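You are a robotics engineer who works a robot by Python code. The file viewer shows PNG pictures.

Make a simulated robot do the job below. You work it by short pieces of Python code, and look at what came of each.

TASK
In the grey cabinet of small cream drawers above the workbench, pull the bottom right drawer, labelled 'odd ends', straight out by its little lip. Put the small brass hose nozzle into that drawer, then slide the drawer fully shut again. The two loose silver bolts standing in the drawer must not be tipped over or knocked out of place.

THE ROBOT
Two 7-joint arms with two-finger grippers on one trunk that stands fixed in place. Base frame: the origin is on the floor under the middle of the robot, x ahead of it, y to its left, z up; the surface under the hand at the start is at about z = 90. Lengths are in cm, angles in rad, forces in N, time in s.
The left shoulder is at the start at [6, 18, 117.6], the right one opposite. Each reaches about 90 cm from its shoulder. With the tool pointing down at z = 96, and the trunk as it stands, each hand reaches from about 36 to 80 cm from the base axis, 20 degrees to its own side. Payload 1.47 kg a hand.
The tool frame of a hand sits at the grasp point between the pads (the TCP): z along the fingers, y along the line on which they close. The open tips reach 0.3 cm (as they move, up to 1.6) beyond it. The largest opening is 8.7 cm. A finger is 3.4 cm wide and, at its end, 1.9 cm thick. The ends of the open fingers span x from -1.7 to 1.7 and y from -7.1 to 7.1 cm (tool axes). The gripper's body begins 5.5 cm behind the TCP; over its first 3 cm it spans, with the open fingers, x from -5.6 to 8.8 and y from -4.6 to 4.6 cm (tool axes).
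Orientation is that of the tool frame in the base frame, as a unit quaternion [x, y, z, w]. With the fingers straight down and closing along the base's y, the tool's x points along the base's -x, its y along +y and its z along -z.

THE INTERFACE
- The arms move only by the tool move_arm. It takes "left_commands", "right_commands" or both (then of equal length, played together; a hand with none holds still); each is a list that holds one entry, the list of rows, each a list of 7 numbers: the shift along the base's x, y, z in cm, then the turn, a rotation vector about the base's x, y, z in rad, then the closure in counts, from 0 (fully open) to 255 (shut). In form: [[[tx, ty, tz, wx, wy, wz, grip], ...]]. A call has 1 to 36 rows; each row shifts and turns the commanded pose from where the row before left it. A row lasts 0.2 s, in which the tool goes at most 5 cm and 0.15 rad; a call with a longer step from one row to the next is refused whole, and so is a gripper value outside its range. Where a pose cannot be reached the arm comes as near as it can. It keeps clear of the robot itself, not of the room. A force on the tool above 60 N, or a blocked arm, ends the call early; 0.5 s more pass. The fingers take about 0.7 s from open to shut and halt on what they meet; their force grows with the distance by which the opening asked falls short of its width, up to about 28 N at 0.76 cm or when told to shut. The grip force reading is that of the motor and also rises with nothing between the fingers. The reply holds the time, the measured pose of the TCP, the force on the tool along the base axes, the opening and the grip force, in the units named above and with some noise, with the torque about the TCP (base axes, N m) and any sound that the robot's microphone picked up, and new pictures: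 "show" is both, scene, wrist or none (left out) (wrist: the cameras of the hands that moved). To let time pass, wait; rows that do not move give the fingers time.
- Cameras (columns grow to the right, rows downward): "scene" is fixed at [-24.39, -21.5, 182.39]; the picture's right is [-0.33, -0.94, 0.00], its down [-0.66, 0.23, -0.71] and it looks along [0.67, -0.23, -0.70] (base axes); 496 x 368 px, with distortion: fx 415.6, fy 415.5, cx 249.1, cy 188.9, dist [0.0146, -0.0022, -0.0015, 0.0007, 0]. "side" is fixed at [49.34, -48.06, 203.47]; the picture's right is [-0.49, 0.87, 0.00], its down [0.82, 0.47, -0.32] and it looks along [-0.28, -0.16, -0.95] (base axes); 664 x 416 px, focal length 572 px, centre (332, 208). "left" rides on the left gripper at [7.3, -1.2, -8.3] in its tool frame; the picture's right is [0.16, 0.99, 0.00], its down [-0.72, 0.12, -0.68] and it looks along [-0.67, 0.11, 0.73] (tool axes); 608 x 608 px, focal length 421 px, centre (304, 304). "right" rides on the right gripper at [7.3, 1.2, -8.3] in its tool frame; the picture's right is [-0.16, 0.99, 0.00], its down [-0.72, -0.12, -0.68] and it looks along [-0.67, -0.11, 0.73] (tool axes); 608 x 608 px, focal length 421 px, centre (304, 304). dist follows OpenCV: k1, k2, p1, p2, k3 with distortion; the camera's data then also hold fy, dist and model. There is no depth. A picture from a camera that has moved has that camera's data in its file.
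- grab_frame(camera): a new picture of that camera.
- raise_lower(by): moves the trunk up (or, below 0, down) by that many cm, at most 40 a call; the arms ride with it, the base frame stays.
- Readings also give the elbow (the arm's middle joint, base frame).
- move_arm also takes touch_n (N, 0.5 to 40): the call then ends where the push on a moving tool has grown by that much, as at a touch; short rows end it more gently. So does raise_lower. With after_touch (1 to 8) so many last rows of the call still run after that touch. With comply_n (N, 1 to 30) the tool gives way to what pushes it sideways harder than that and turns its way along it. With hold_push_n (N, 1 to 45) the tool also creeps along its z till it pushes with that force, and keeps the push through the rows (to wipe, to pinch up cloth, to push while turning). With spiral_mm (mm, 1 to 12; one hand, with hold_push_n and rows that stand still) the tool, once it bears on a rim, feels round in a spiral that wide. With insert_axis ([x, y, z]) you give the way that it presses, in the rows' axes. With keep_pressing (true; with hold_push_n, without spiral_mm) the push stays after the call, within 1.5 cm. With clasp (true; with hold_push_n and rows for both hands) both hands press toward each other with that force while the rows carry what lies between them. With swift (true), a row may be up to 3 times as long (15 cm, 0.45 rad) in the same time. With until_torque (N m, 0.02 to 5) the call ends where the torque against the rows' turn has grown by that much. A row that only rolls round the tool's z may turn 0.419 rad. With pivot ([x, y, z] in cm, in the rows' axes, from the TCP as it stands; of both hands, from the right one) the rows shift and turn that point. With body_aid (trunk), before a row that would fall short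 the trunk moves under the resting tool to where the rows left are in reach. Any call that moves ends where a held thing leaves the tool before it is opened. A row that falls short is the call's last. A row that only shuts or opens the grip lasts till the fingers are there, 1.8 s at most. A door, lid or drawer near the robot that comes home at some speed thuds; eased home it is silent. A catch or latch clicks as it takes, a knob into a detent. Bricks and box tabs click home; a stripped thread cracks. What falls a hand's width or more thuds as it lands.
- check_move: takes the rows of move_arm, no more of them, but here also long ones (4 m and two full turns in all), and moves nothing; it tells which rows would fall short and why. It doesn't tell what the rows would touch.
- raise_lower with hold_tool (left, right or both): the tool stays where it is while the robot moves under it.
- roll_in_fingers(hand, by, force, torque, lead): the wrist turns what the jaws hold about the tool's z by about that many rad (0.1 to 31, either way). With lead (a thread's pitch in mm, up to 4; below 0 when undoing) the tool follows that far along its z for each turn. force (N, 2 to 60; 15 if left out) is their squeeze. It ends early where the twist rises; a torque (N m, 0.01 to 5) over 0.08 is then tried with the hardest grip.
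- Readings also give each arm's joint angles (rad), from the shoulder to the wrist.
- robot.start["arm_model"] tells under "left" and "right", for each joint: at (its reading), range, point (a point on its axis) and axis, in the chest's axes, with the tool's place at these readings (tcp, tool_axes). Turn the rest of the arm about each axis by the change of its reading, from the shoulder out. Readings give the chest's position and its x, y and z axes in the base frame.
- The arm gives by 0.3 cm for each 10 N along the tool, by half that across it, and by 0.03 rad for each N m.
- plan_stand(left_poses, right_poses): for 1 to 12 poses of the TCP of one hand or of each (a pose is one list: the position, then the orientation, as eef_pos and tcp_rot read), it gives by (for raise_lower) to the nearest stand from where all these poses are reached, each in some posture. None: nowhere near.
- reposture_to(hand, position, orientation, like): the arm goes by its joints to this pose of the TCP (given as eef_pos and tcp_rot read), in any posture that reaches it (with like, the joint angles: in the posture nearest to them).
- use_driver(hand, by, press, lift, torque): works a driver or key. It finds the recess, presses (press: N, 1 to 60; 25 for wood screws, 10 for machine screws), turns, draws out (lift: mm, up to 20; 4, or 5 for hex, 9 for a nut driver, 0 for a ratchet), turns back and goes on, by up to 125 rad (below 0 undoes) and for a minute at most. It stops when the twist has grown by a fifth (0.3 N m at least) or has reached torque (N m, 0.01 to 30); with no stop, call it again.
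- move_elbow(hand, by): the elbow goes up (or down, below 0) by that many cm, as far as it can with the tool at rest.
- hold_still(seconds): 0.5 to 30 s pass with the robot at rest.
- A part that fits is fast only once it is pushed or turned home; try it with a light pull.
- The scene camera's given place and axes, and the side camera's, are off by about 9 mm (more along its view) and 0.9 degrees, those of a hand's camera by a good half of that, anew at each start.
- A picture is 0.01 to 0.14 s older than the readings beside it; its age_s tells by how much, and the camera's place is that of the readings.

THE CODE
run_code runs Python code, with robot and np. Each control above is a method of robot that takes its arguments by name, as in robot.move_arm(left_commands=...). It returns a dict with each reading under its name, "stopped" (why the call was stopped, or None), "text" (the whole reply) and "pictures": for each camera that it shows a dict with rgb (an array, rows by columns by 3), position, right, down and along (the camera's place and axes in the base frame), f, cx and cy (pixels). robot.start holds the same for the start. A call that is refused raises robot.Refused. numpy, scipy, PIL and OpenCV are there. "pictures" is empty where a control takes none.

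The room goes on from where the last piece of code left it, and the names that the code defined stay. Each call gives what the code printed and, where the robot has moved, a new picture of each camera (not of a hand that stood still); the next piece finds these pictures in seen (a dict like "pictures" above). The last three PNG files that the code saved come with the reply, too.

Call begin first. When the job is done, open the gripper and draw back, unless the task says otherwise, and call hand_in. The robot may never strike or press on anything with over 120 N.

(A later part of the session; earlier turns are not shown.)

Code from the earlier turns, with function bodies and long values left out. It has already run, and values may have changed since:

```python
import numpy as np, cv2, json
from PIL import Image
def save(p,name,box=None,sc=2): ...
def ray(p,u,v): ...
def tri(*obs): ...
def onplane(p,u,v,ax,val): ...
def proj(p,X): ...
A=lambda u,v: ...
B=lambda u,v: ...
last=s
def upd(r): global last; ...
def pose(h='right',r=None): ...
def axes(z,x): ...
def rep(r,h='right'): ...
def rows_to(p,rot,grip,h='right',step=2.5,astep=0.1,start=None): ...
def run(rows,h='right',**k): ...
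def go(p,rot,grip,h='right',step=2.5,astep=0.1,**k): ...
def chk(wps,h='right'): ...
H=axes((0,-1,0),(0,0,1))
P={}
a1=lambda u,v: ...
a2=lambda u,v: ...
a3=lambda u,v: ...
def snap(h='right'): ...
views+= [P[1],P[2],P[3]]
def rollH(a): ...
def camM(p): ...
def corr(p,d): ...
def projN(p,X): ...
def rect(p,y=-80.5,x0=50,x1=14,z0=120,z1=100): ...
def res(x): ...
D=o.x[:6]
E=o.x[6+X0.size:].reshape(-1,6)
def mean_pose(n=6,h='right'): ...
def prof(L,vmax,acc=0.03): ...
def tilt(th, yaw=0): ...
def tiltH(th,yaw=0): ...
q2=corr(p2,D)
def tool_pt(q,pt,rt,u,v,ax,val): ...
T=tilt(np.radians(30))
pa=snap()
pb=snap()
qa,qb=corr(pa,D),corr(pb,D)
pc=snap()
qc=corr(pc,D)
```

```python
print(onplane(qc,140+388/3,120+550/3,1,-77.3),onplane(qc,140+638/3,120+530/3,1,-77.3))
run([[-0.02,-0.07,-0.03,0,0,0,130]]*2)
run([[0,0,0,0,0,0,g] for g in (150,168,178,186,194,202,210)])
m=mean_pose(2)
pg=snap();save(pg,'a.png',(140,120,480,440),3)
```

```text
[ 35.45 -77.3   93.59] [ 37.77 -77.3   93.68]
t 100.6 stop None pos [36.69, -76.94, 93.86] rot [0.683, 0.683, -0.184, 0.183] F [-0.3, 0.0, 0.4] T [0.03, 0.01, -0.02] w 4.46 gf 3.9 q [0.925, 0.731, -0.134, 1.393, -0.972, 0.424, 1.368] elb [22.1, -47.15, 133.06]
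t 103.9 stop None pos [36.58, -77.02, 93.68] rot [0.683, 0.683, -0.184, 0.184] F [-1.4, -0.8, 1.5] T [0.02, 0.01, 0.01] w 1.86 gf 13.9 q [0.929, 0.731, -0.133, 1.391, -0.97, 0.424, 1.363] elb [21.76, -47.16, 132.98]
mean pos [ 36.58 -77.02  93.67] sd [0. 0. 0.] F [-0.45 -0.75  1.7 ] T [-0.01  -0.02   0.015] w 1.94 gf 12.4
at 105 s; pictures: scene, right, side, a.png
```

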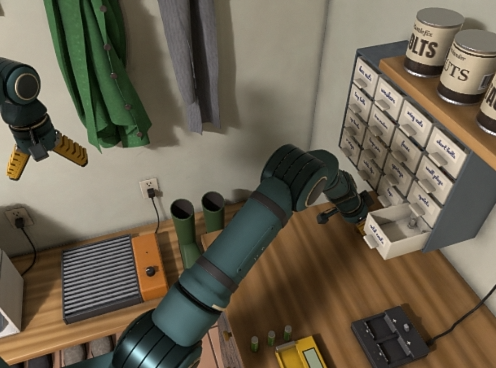

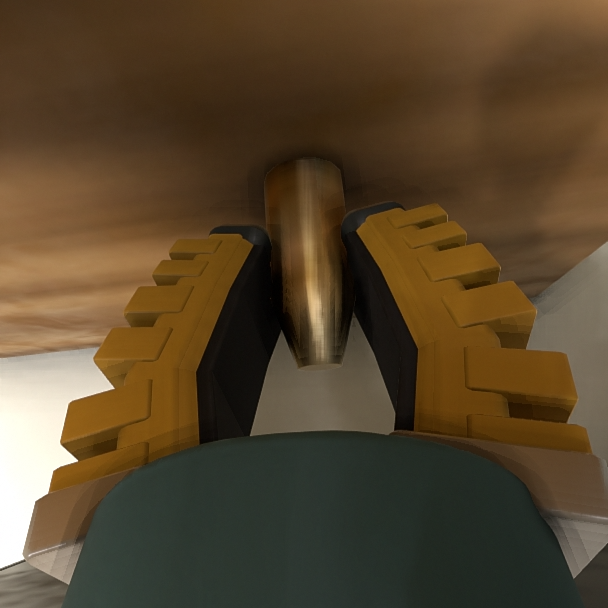

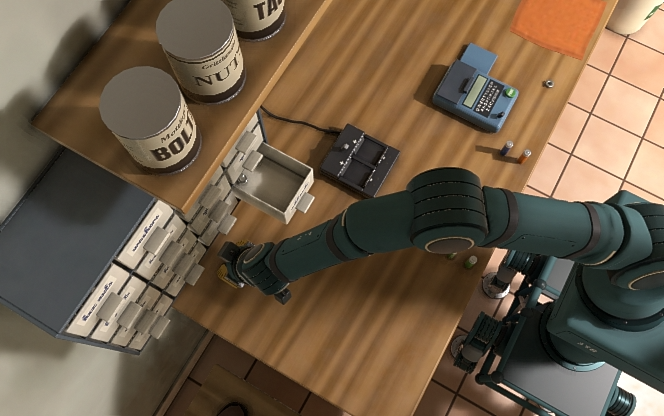

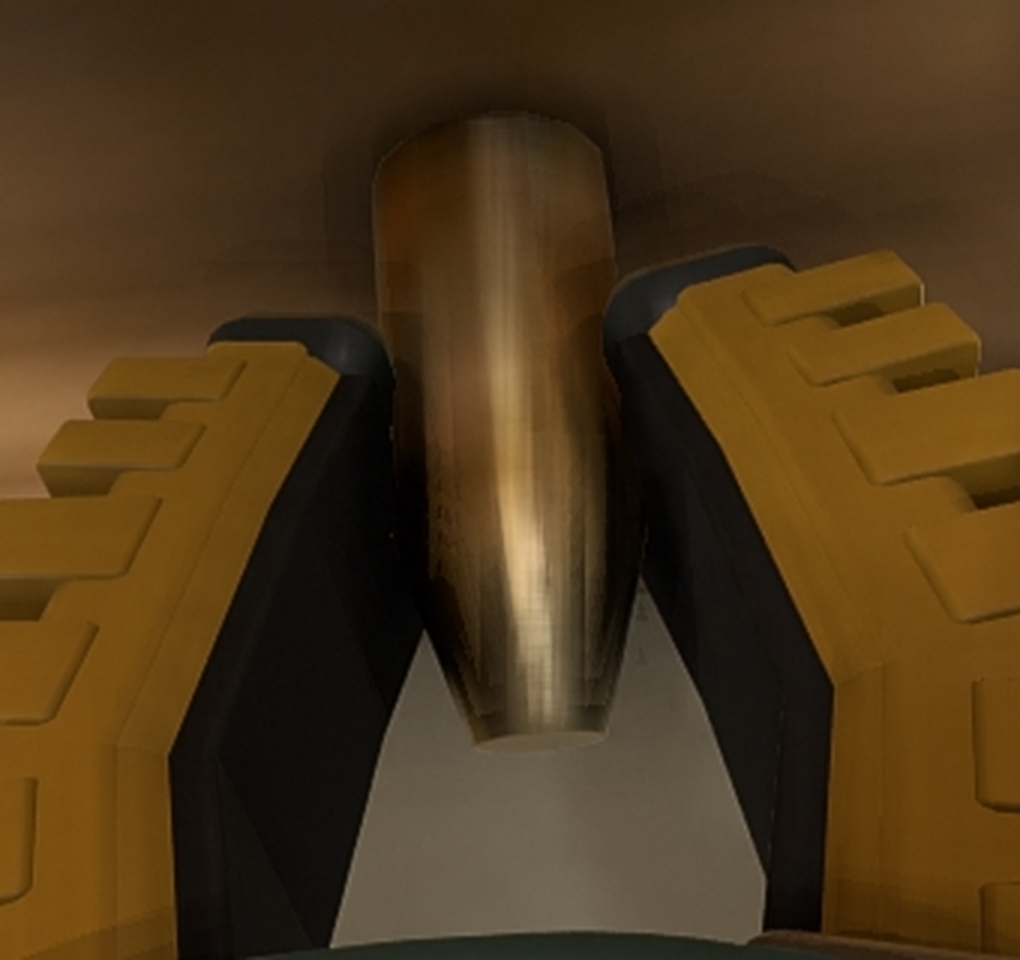

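```python
GN=215
run([[0,0,0,0,0,0,GN]]*2)
z_pick=last['right_eef_pos'][2]
run([[0,0.03,0.15,0,0,0,GN]]*5)
go((36.6,-68,97),T,GN,step=0.8)
m=mean_pose(2)
ph=snap()
Image.fromarray(np.hstack([pg['rgb'][120:440,140:480],ph['rgb'][120:440,140:480]])).resize((1360,640),Image.LANCZOS).save('a.png')
```

```text
t 105.7 stop None pos [36.58, -76.99, 93.7] rot [0.683, 0.683, -0.184, 0.183] F [0.2, -0.5, 1.3] T [0.0, -0.01, 0.01] w 1.82 gf 14.3 q [0.927, 0.73, -0.133, 1.393, -0.97, 0.424, 1.363] elb [21.83, -47.19, 133.1]
t 107.1 stop None pos [36.69, -76.83, 94.46] rot [0.683, 0.683, -0.183, 0.185] F [0.6, 0.5, -0.6] T [-0.01, -0.03, 0.06] w 1.81 gf 14.3 q [0.925, 0.714, -0.131, 1.401, -0.965, 0.429, 1.358] elb [21.52, -46.61, 133.71]
t 110.0 stop None pos [36.34, -67.91, 97.01] rot [0.683, 0.683, -0.184, 0.184] F [-1.0, 0.1, -0.8] T [0.0, 0.02, -0.02] w 1.81 gf 14.2 q [0.674, 0.555, -0.318, 1.751, -1.213, 0.37, 1.745] elb [22.63, -41.9, 139.45]
mean pos [ 36.39 -67.9   97.02] sd [0. 0. 0.] F [ 0.2  -0.15 -0.4 ] T [-0.005  0.035 -0.01 ] w 1.81 gf 13.8
at 111 s; pictures: scene, right, side, a.png
```

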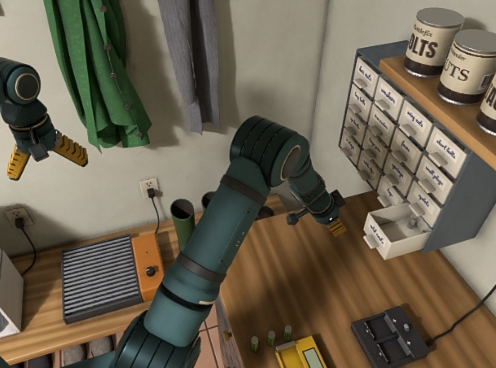

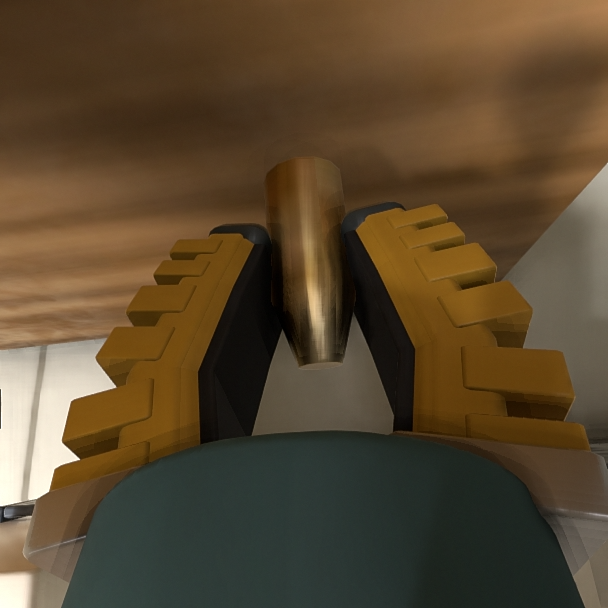

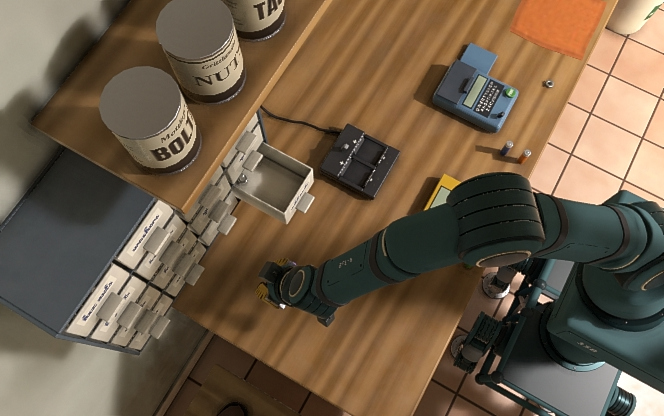

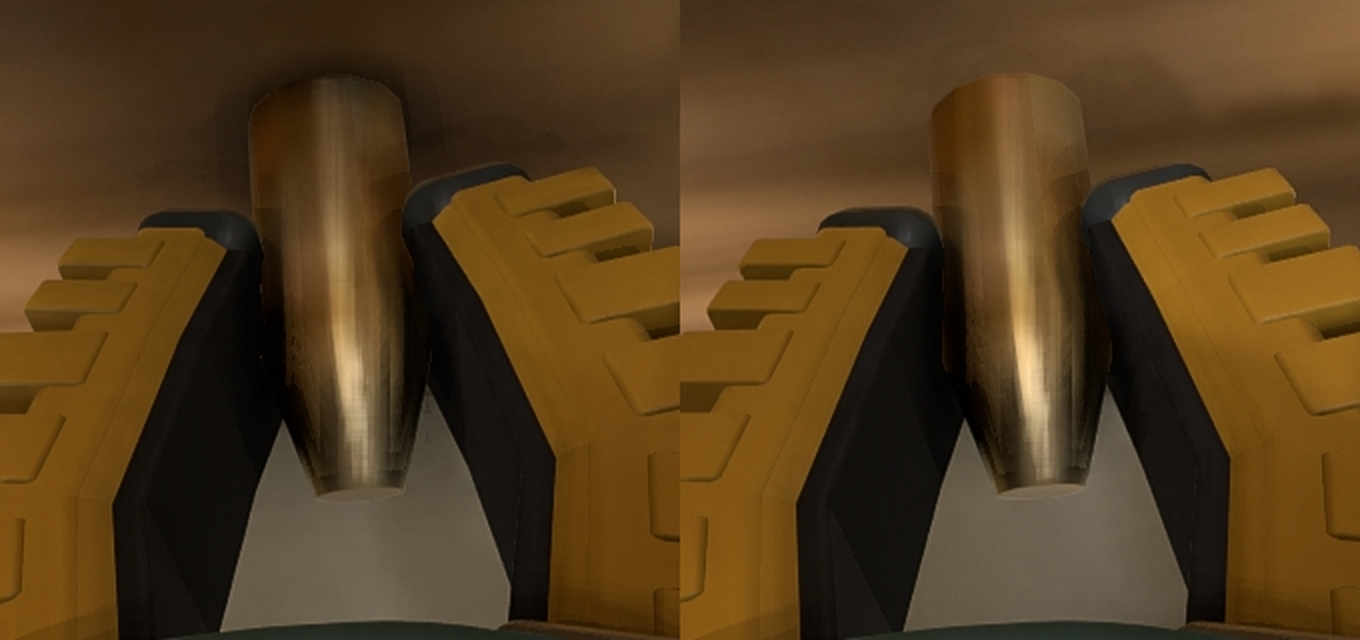

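```python
go((36.5,-68,116),T,GN,step=1.5)
go((22.5,-71,116),T,GN,step=1.2)
pi_=snap()
go((22.5,-74.0,114.5),T,GN,step=0.6,touch_n=4)
pj=snap();save(pj,'a.png',None,2)
```

```text
t 113.9 stop None pos [36.72, -68.08, 116.03] rot [0.683, 0.684, -0.182, 0.181] F [0.3, -0.4, -0.4] T [-0.04, 0.03, -0.02] w 1.81 gf 13.8 q [0.703, 0.229, -0.14, 1.646, -0.817, 0.738, 1.213] elb [14.85, -37.45, 147.02]
t 117.0 stop None pos [22.45, -71.06, 115.98] rot [0.683, 0.684, -0.183, 0.181] F [0.3, -0.3, -0.8] T [0.02, -0.01, 0.02] w 1.81 gf 14.0 q [0.902, 0.068, -0.248, 1.82, -0.646, 0.524, 0.869] elb [9.16, -35.23, 149.4]
t 118.8 stop None pos [22.58, -73.85, 114.55] rot [0.682, 0.683, -0.184, 0.187] F [0.4, 0.3, 0.4] T [0.0, -0.03, -0.03] w 1.81 gf 13.1 q [0.939, 0.148, -0.258, 1.744, -0.578, 0.487, 0.799] elb [10.68, -37.72, 148.11]
at 119 s; pictures: scene, right, side, a.png
```

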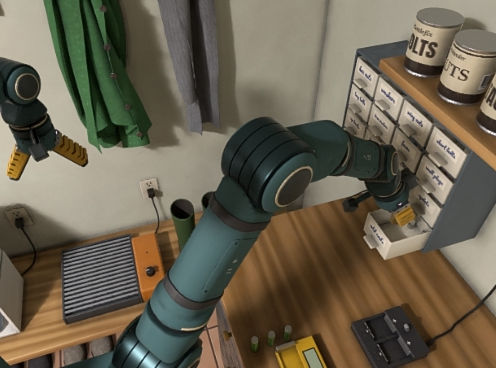

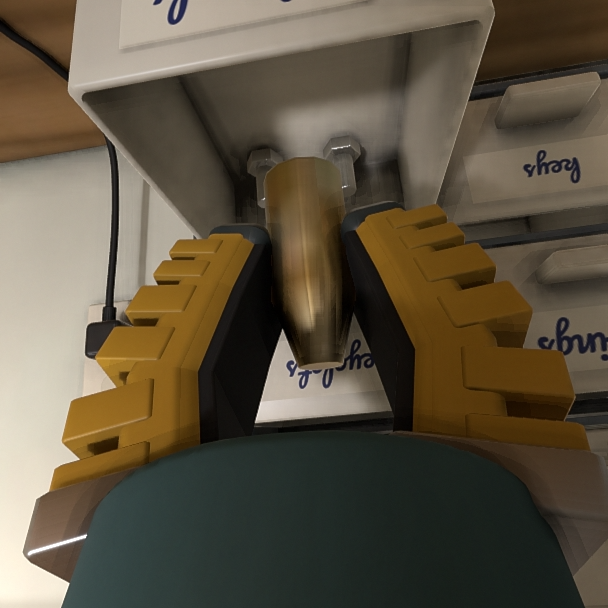

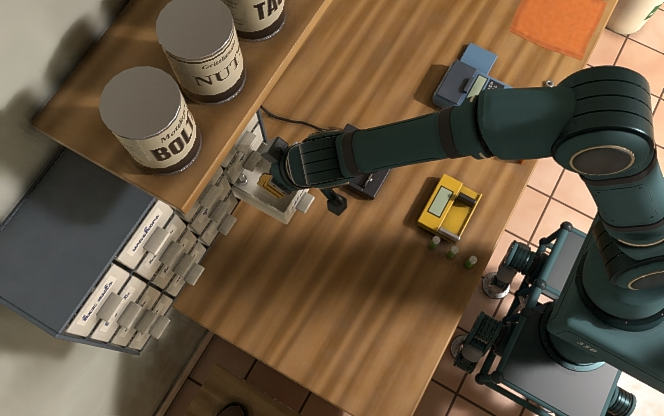

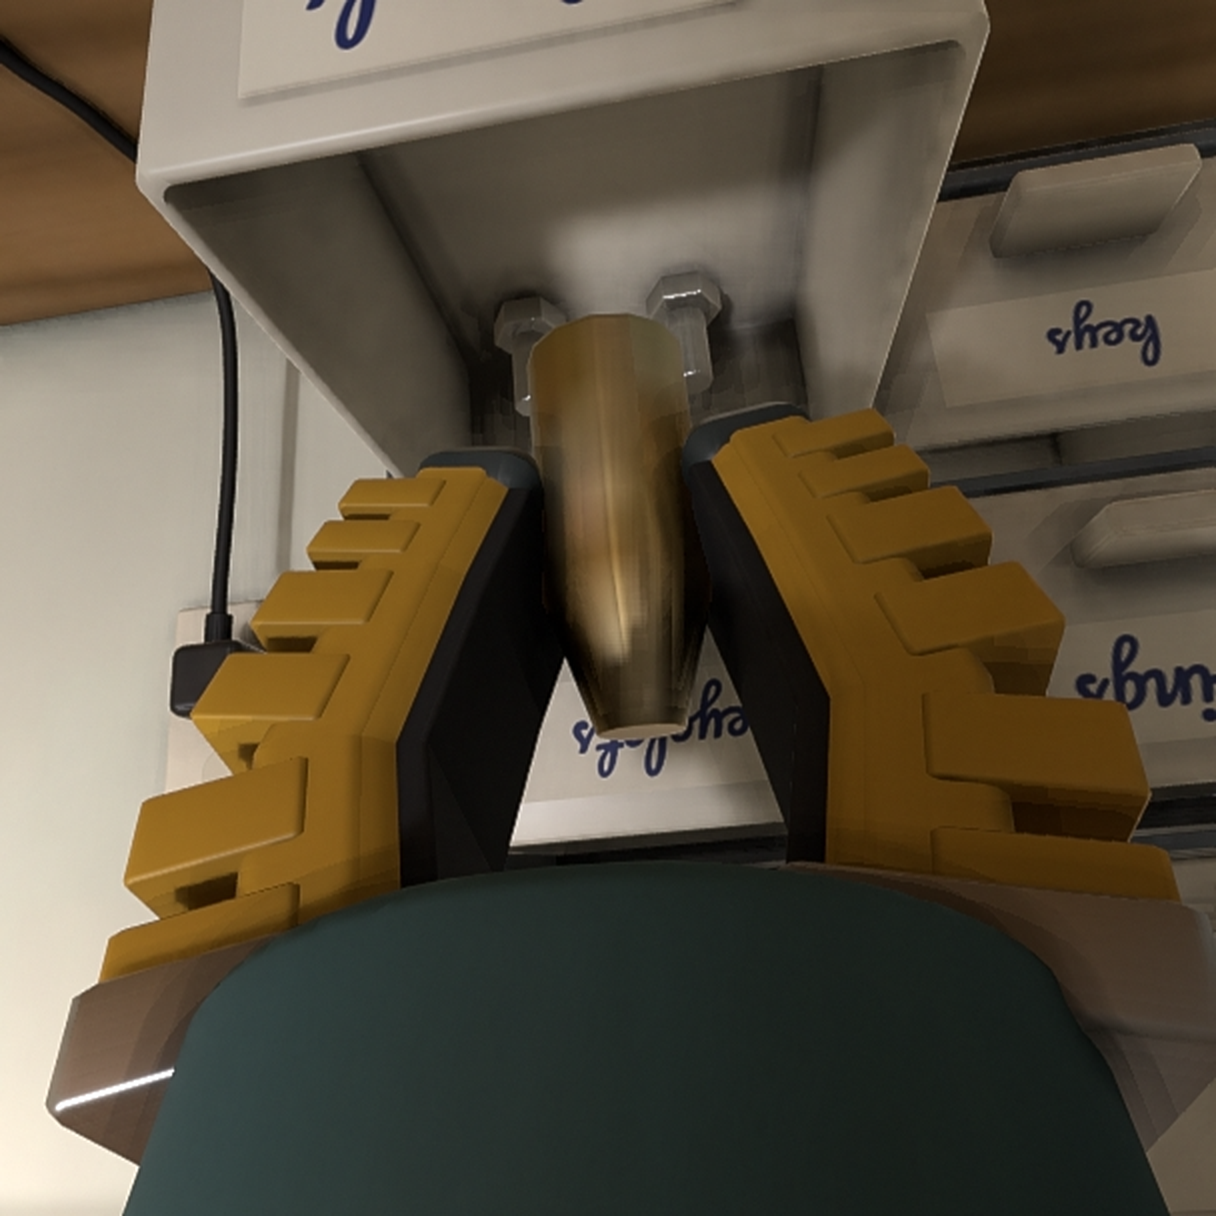

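```python
qj=corr(pj,D)
for z in (109.6,109.87):
    a,b=onplane(qj,163/2,189/2,2,z),onplane(qj,962/2,40/2,2,z);print(a,b,(a+b)/2,np.linalg.norm(a-b))
print(tri((qj,163/2,189/2),(q2,181,187)),tri((qj,962/2,40/2),(q2,435,151)))
print('bolts',tri((qj,684/2,300/2),(q2,352,245)),tri((qj,529/2,325/2),(q2,289,253)))
go((22.5,-74.3,110.5),T,GN,step=0.35,touch_n=3)
pk=snap();save(pk,'a.png',None,2)
```

```text
[ 17.74 -70.66 109.6 ] [ 27.09 -70.66 109.6 ] [ 22.415 -70.66  109.6  ] 9.350000000000001
[ 17.93 -70.41 109.87] [ 26.97 -70.42 109.87] [ 22.45  -70.415 109.87 ] 9.040005530971758
(array([ 17.89, -70.47, 109.81]), [0.01, 0.01]) (array([ 27.33, -71.23, 109.02]), [0.03, 0.03])
bolts (array([ 24.06, -80.24, 105.28]), [0.04, 0.04]) (array([ 20.27, -80.15, 105.34]), [0.02, 0.02])
t 121.6 stop None pos [22.38, -74.43, 110.42] rot [0.683, 0.684, -0.181, 0.181] F [-0.3, -0.1, -0.8] T [-0.01, 0.0, -0.03] w 1.81 gf 14.0 q [0.946, 0.227, -0.284, 1.752, -0.59, 0.408, 0.827] elb [12.02, -39.1, 146.83]
at 122 s; pictures: scene, right, side, a.png
```

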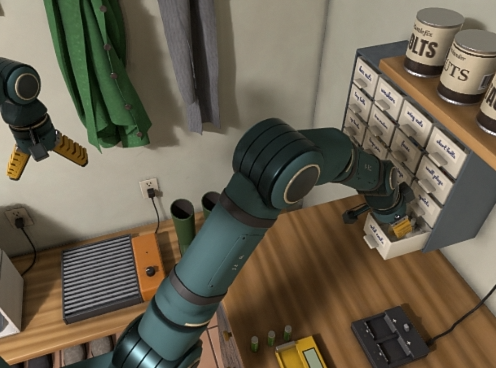

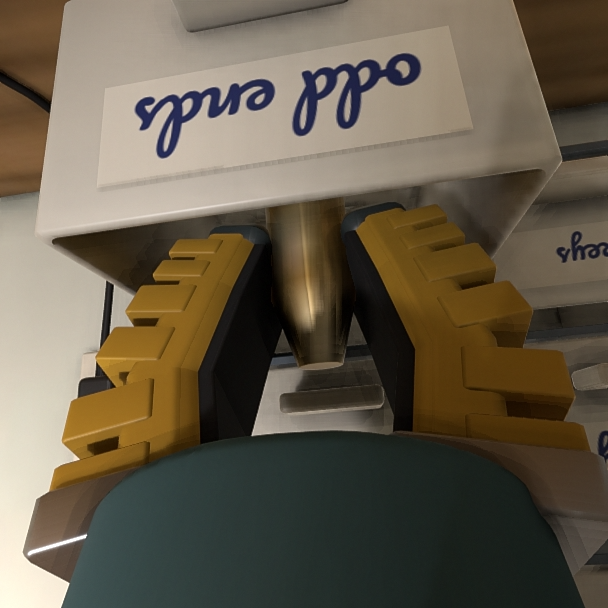

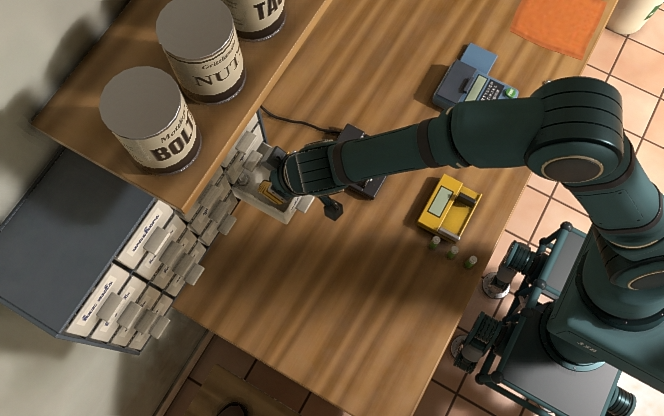

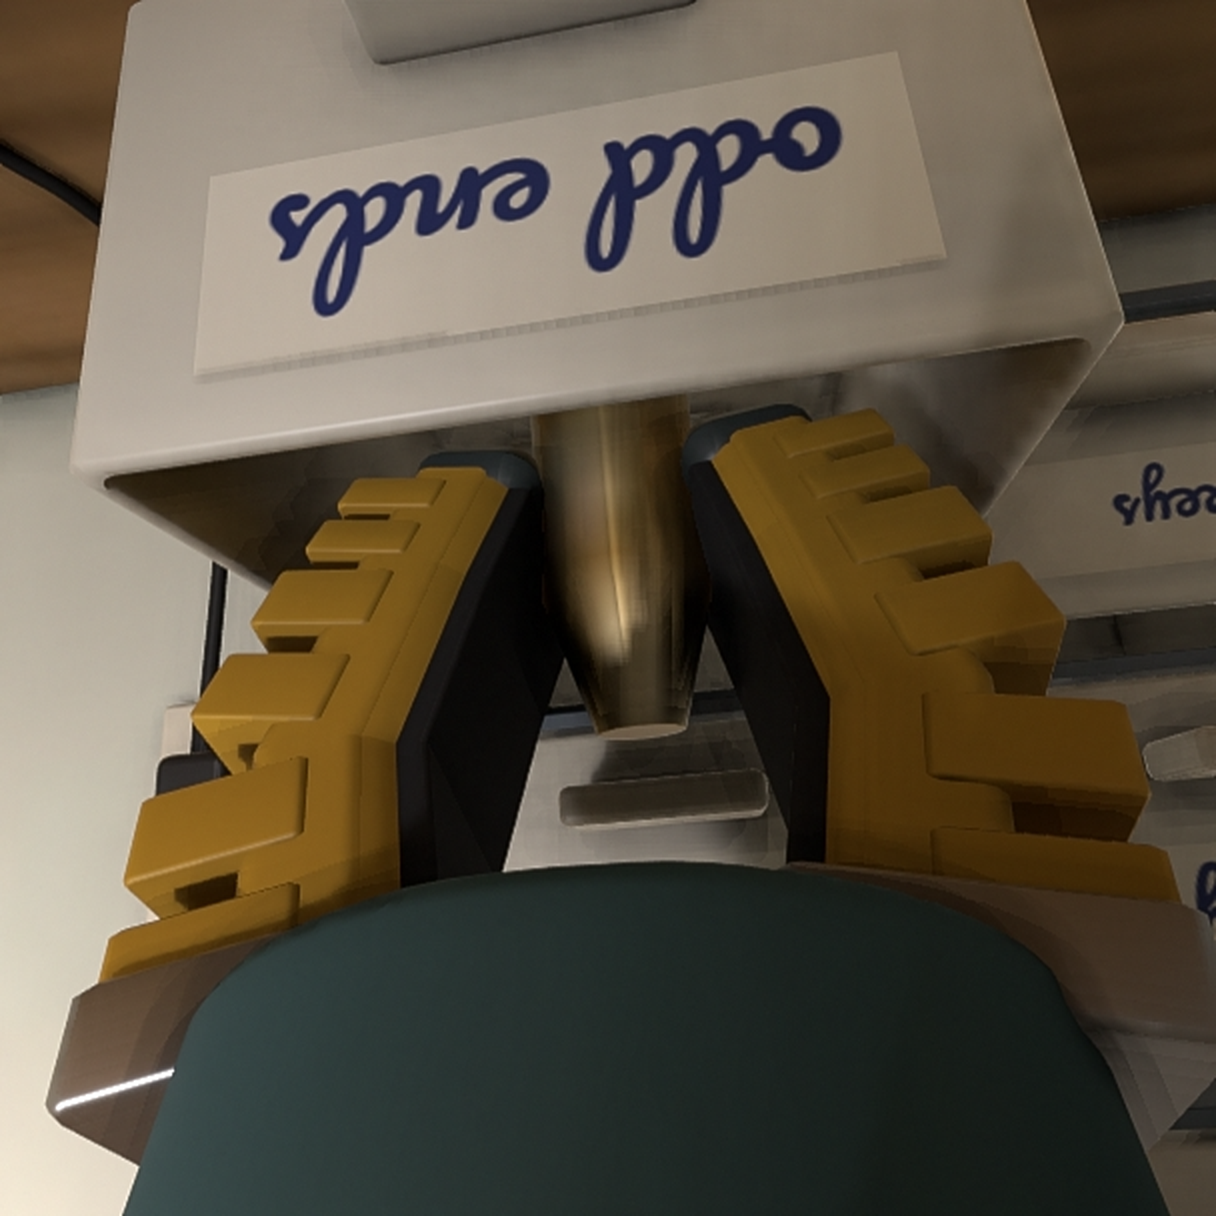

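```python
qk=corr(pk,D)
a,b=onplane(qk,103/2,482/2,1,-70.47),onplane(qk,1088/2,337/2,1,-70.47);print(a,b,(a+b)/2,np.linalg.norm(a-b))
cx=(a[0]+b[0])/2
p0,_=pose()
go((cx,-74.45,108.7),None,GN,step=0.2,touch_n=3)
if not last['stopped']:
    r=run([[0,0,-0.06,0,0,0,GN]]*25,touch_n=2)
m=mean_pose(2)
pl=snap()
```

```text
[ 17.9  -70.47 109.83] [ 26.85 -70.47 109.79] [ 22.375 -70.47  109.81 ] 8.950089385028512
t 123.9 stop None pos [22.41, -74.33, 108.77] rot [0.683, 0.684, -0.181, 0.181] F [0.6, -0.4, -0.3] T [0.02, -0.02, 0.02] w 1.81 gf 13.7 q [0.983, 0.25, -0.25, 1.766, -0.642, 0.377, 0.881] elb [12.03, -39.83, 146.06]
t 127.5 stop stopped in row 15 (right hand): the force on the tool changed by as much as was asked; the commanded pose now lies on the row's line, as far along as the tool got pos [22.3, -74.42, 107.92] rot [0.683, 0.684, -0.181, 0.181] F [0.0, -0.4, -0.5] T [-0.06, -0.02, -0.02] w 1.81 gf 14.8 q [0.977, 0.264, -0.26, 1.77, -0.654, 0.358, 0.899] elb [12.49, -40.75, 145.59]
mean pos [ 22.3  -74.43 107.92] sd [0. 0. 0.] F [-0.1   0.45 -0.35] T [0.02  0.    0.015] w 1.81 gf 14.1
at 129 s; pictures: scene, right, side
```

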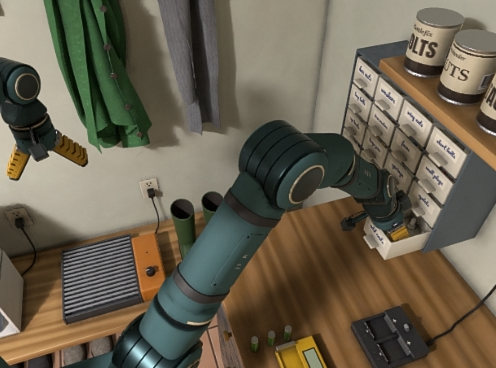

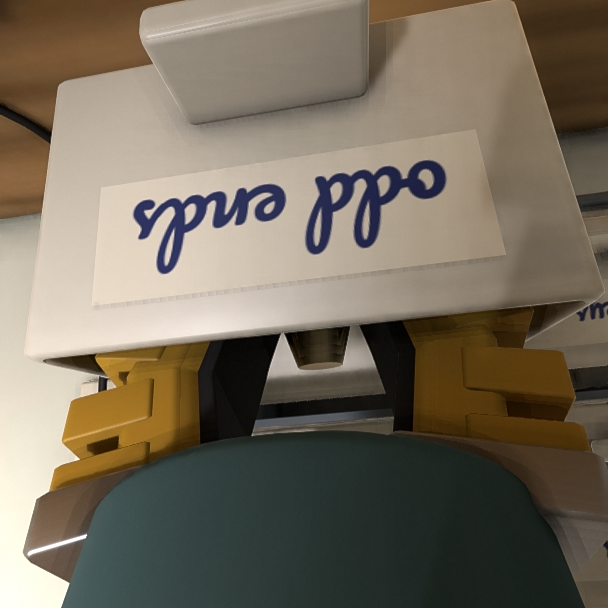

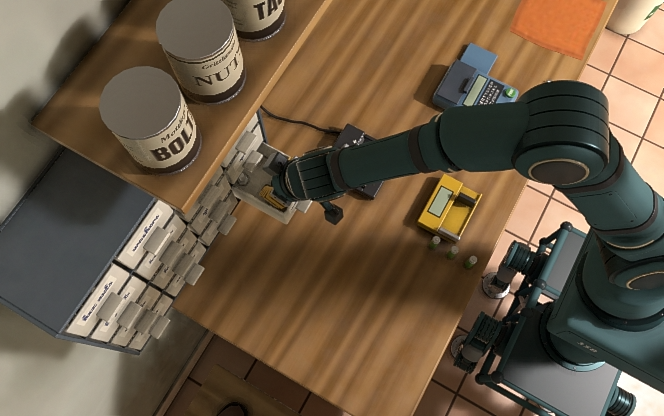

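```python
def meanF(sec=1.0):
    r=upd(robot.hold_still(seconds=sec));print('  pos',r['right_eef_pos'],'F',r['right_force'],'T',r['right_torque'],'w',r['right_width'],'gf',r['right_gripper_force']);return np.array(r['right_force'])
for i in range(7):
    upd(robot.move_arm(right_commands=[[[0.01,0,-0.07,0,0,0,GN]]]))
    F=meanF()
    if F[2]>0.9: break
pl=snap()
```

```text
pos [22.47, -74.34, 107.99] F [-0.2, 0.0, 1.8] T [0.0, 0.01, -0.02] w 1.83 gf 14.5
at 130 s; pictures: scene, side
```

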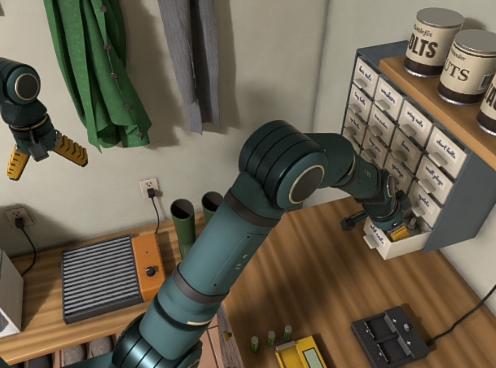

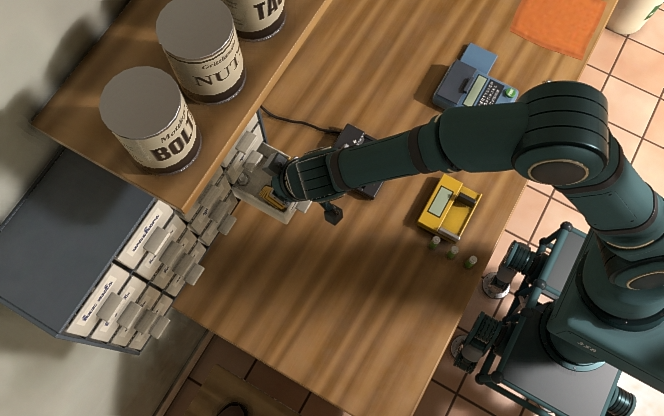

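```python
run([[0,0,0,0,0,0,g] for g in (206,197,188,178)])
meanF()
pm=snap()
Image.fromarray(np.hstack([pl['rgb'][260:460,20:608],])).resize((1176,400),Image.LANCZOS).save('a.png')
Image.fromarray(np.hstack([pm['rgb'][260:460,20:608],])).resize((1176,400),Image.LANCZOS).save('b.png')
```

```text
t 131.3 stop None pos [22.47, -74.32, 107.97] rot [0.683, 0.684, -0.182, 0.181] F [-0.4, 0.3, -0.5] T [0.0, 0.01, 0.0] w 2.48 gf 4.5 q [0.974, 0.265, -0.264, 1.77, -0.656, 0.358, 0.902] elb [12.69, -40.46, 145.68]
  pos [22.47, -74.32, 107.98] F [0.0, -0.6, 0.1] T [-0.04, -0.03, 0.0] w 2.82 gf 4.6
at 132 s; pictures: scene, right, side, a.png, b.png
```

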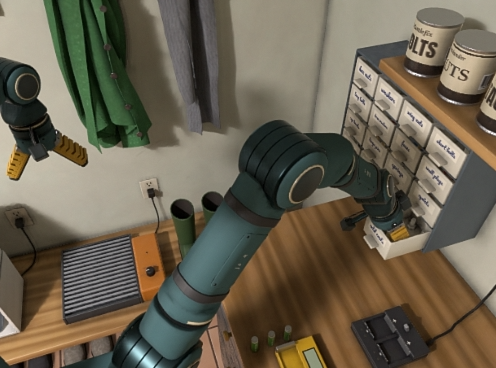

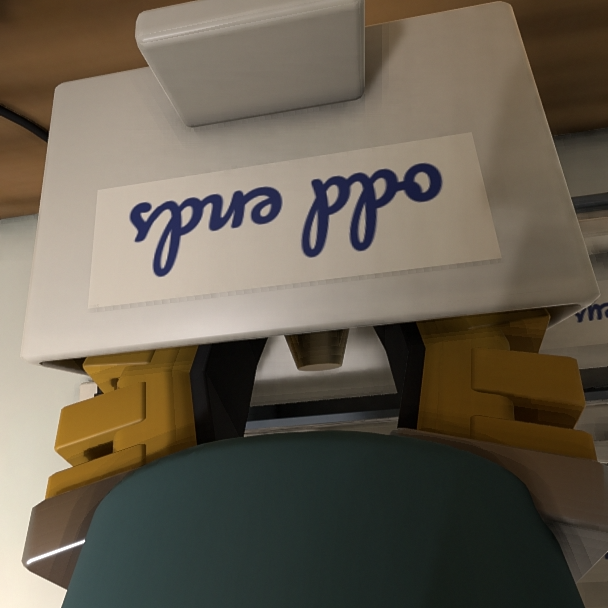

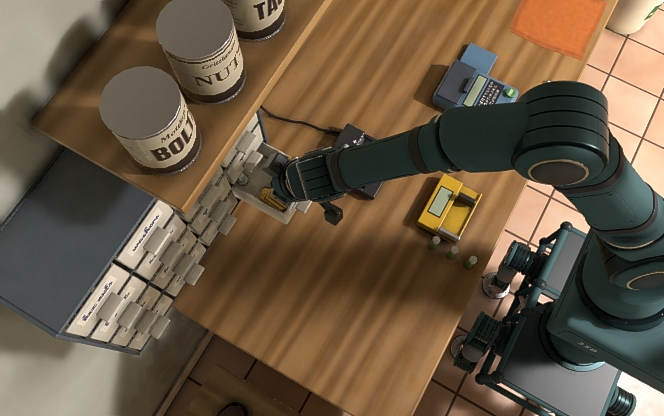

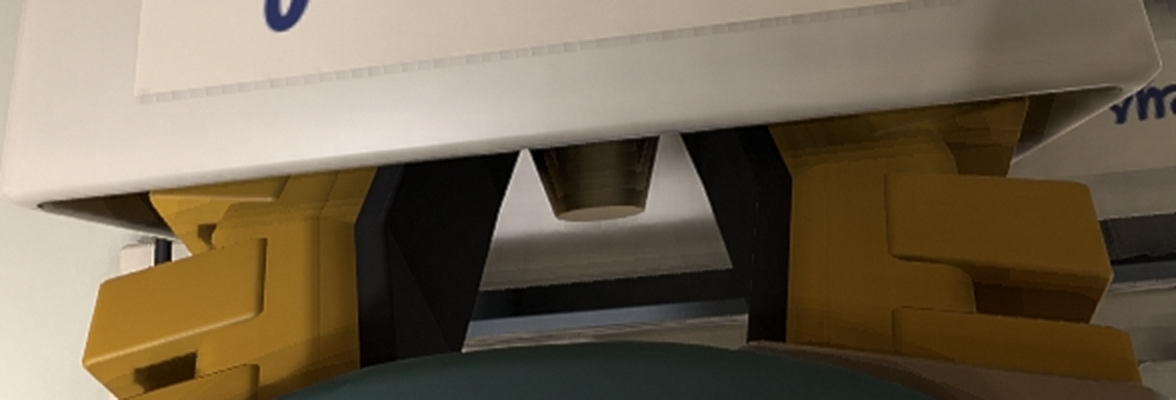

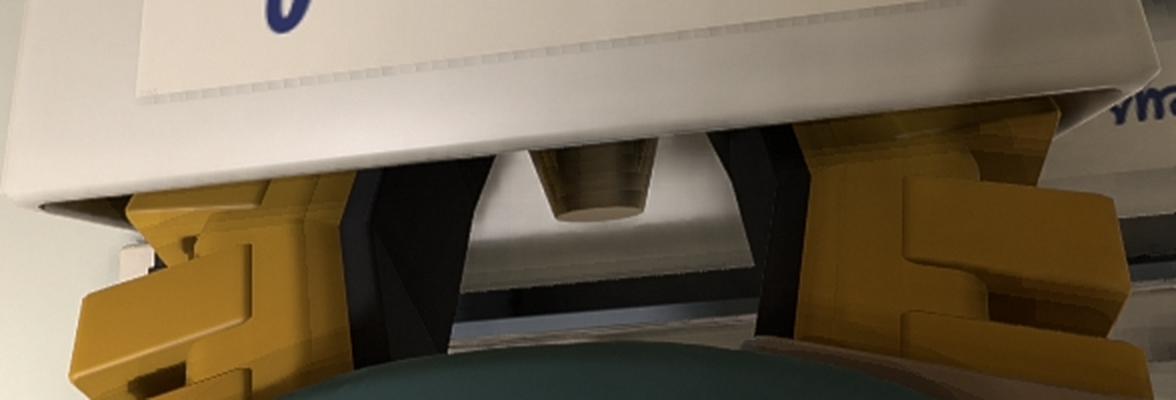

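```python
run([[0,0.02,0.12,0,0,0,178]]*10+[[0,0.04,0.2,0,0,0,176]]*8,touch_n=4)
if not last['stopped']:
    run([[0,0.1,0.35,0,0,0,165]]*10,touch_n=4)
pn=snap()
go((22.4,-70,116),tilt(0.25),100,step=1)
po=snap();save(po,'a.png',(160,20,560,340),3)
```

```text
t 136.3 stop None pos [22.58, -73.87, 110.72] rot [0.683, 0.684, -0.182, 0.181] F [-0.4, 0.4, -0.2] T [-0.01, -0.03, 0.02] w 2.82 gf 4.5 q [0.97, 0.208, -0.244, 1.768, -0.627, 0.419, 0.86] elb [11.66, -39.16, 146.73]
t 138.8 stop None pos [22.35, -72.95, 114.15] rot [0.683, 0.683, -0.182, 0.181] F [-0.1, -0.8, 0.2] T [0.01, -0.01, -0.03] w 3.25 gf 4.5 q [0.953, 0.136, -0.234, 1.773, -0.609, 0.489, 0.831] elb [10.25, -37.08, 148.31]
t 140.2 stop None pos [22.42, -69.85, 116.01] rot [0.702, 0.701, -0.087, 0.091] F [0.2, 0.1, -0.4] T [0.01, 0.02, -0.02] w 5.48 gf 3.2 q [1.014, 0.122, -0.169, 1.662, -0.269, 0.815, 0.524] elb [9.81, -36.83, 148.39]
at 140 s; pictures: scene, right, side, a.png
```

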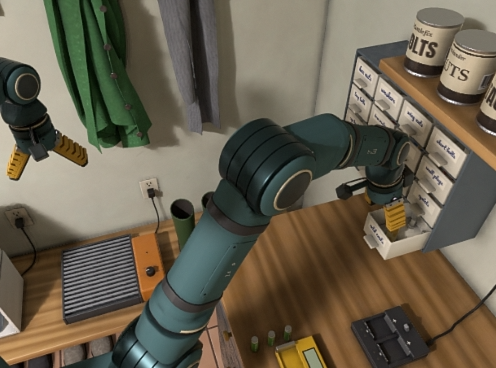

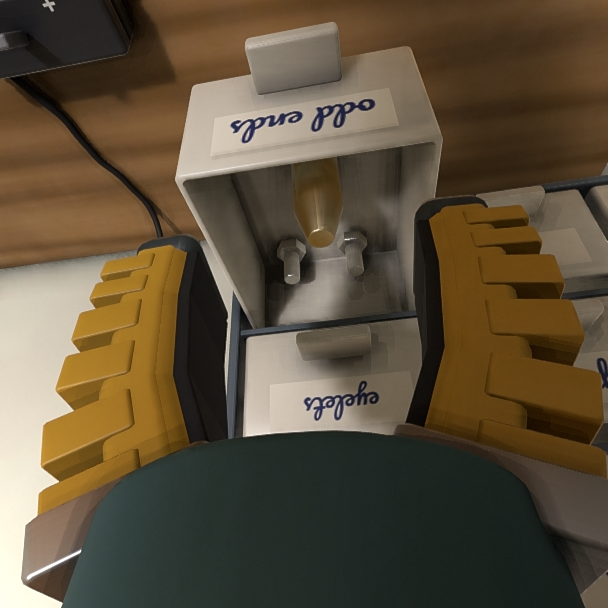

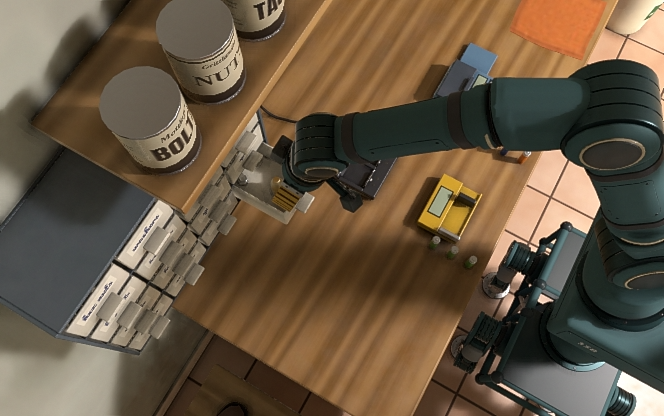

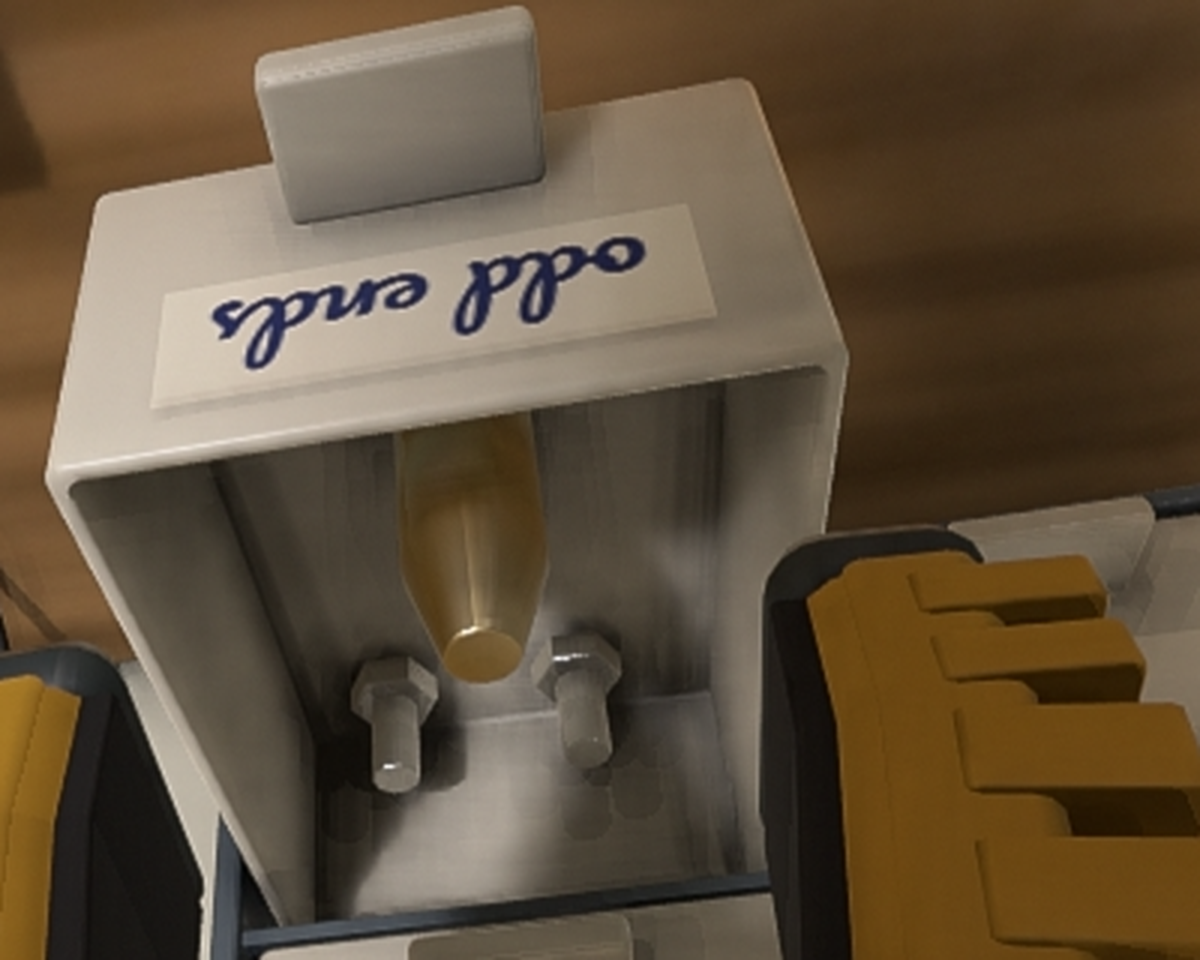

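```python
qo_=corr(po,D);qm=corr(pm,D)
print('noz top',tri((qo_,160+482/3,20+655/3),(qm,20+600/2,260+213/2)))
print('rail underside front edge',onplane(P[1],320+500/5,140+165/5,1,-80.1),onplane(corr(views[7],D+E[7]),190,133,1,-80.1), onplane(qm,20+620/2,260+310/2,1,-80.1))
Mid=axes((0,-.6,-.8),(-1,0,0))
chk([((22.4,-65,118),tilt(0.25)),((24,-64,118),Mid),((24,-64,116),H),((22.45,-64.5,105.3),H),((22.45,-77,105.3),H)])
go((22.4,-65,118),tilt(0.25),255)
go((24,-64,118),Mid,255)
go((24,-64,116),H,255)
pq=snap()
```

```text
noz top (array([ 22.39, -74.71, 109.64]), [0.1, 0.1])
rail underside front edge [ 22.78 -80.1  110.84] [ 20.58 -80.1  110.54] [ 22.22 -80.1  110.65]
every row is in reach
t 141.8 stop None pos [22.37, -65.12, 117.98] rot [0.702, 0.701, -0.09, 0.086] F [0.3, 0.0, 0.4] T [0.01, -0.01, -0.05] w 0.02 gf 17.0 q [0.958, -0.01, -0.152, 1.808, -0.354, 0.827, 0.634] elb [7.61, -33.28, 150.72]
t 145.7 stop None pos [24.22, -63.82, 117.98] rot [-0.003, 0.949, -0.316, -0.001] F [0.1, 0.5, 0.2] T [0.0, 0.01, 0.0] w 0.02 gf 17.0 q [0.864, -0.103, -0.103, 2.079, -1.131, 0.56, -0.161] elb [5.79, -30.49, 151.75]
t 149.7 stop None pos [23.9, -63.98, 116.07] rot [-0.501, 0.501, -0.501, -0.498] F [0.1, -0.6, -0.5] T [-0.03, -0.01, -0.02] w 0.02 gf 16.8 q [0.908, 0.204, -0.058, 2.407, -2.571, 1.466, -0.284] elb [12.42, -38.08, 147.41]
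at 150 s; pictures: scene, right, side
```

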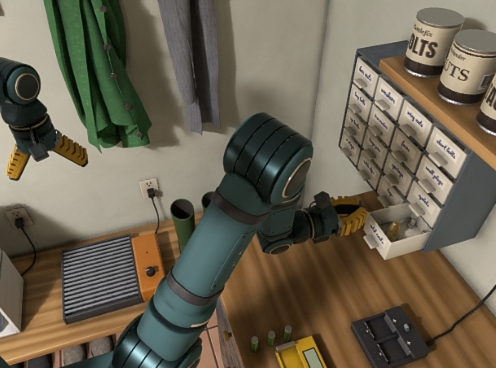

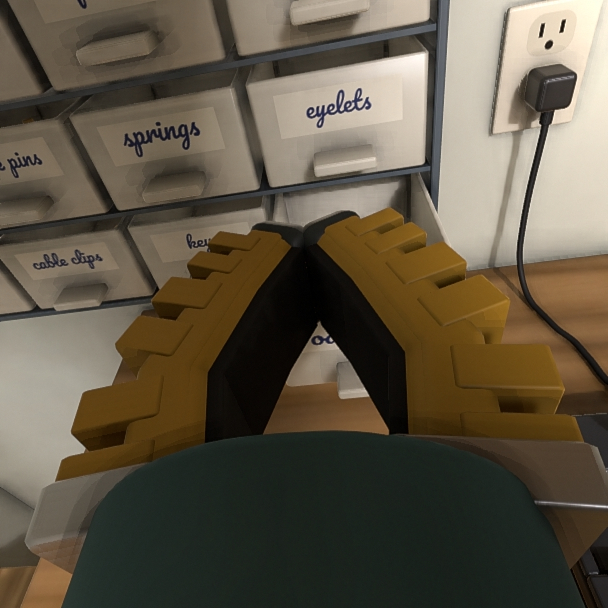

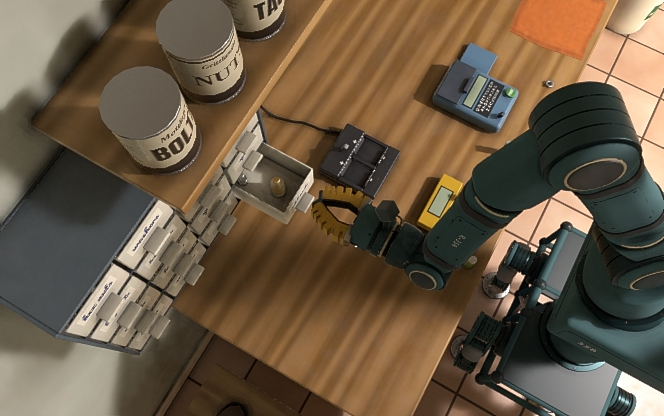

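```python
go((22.45,-64.3,105.3),H,255,step=1.2)
pr=snap()
go((22.45,-65.9,105.3),H,255,step=0.25)
r=run([[0,-0.06,0,0,0,0,255]]*22+[[0,-0.04,0,0,0,0,255],[0,-0.02,0,0,0,0,255]],touch_n=5)
meanF()
ps=snap()
Image.fromarray(np.hstack([pr['rgb'],ps['rgb']])).save('a.png')
```

```text
t 152.0 stop None pos [22.49, -64.27, 105.32] rot [0.498, -0.499, 0.502, 0.501] F [0.4, -0.3, -0.1] T [-0.01, 0.01, -0.01] w 0.02 gf 17.4 q [0.96, 0.546, -0.117, 2.349, -2.641, 1.682, -0.068] elb [18.27, -45.31, 138.49]
t 153.7 stop None pos [22.54, -65.95, 105.18] rot [0.502, -0.5, 0.498, 0.5] F [-0.2, 0.2, -0.5] T [-0.02, 0.01, 0.0] w 0.02 gf 16.7 q [0.99, 0.541, -0.108, 2.306, -2.663, 1.628, -0.093] elb [17.78, -45.75, 138.66]
t 158.7 stop None pos [22.41, -67.34, 105.22] rot [0.501, -0.5, 0.498, 0.5] F [0.2, 0.5, -0.1] T [-0.03, 0.0, 0.01] w 0.02 gf 17.1 q [0.997, 0.539, -0.12, 2.271, -2.679, 1.592, -0.099] elb [17.34, -45.17, 139.13]
  pos [22.41, -67.34, 105.22] F [-0.2, -0.1, -0.7] T [-0.03, 0.01, -0.02] w 0.02 gf 16.9
at 160 s; pictures: scene, right, side, a.png
```

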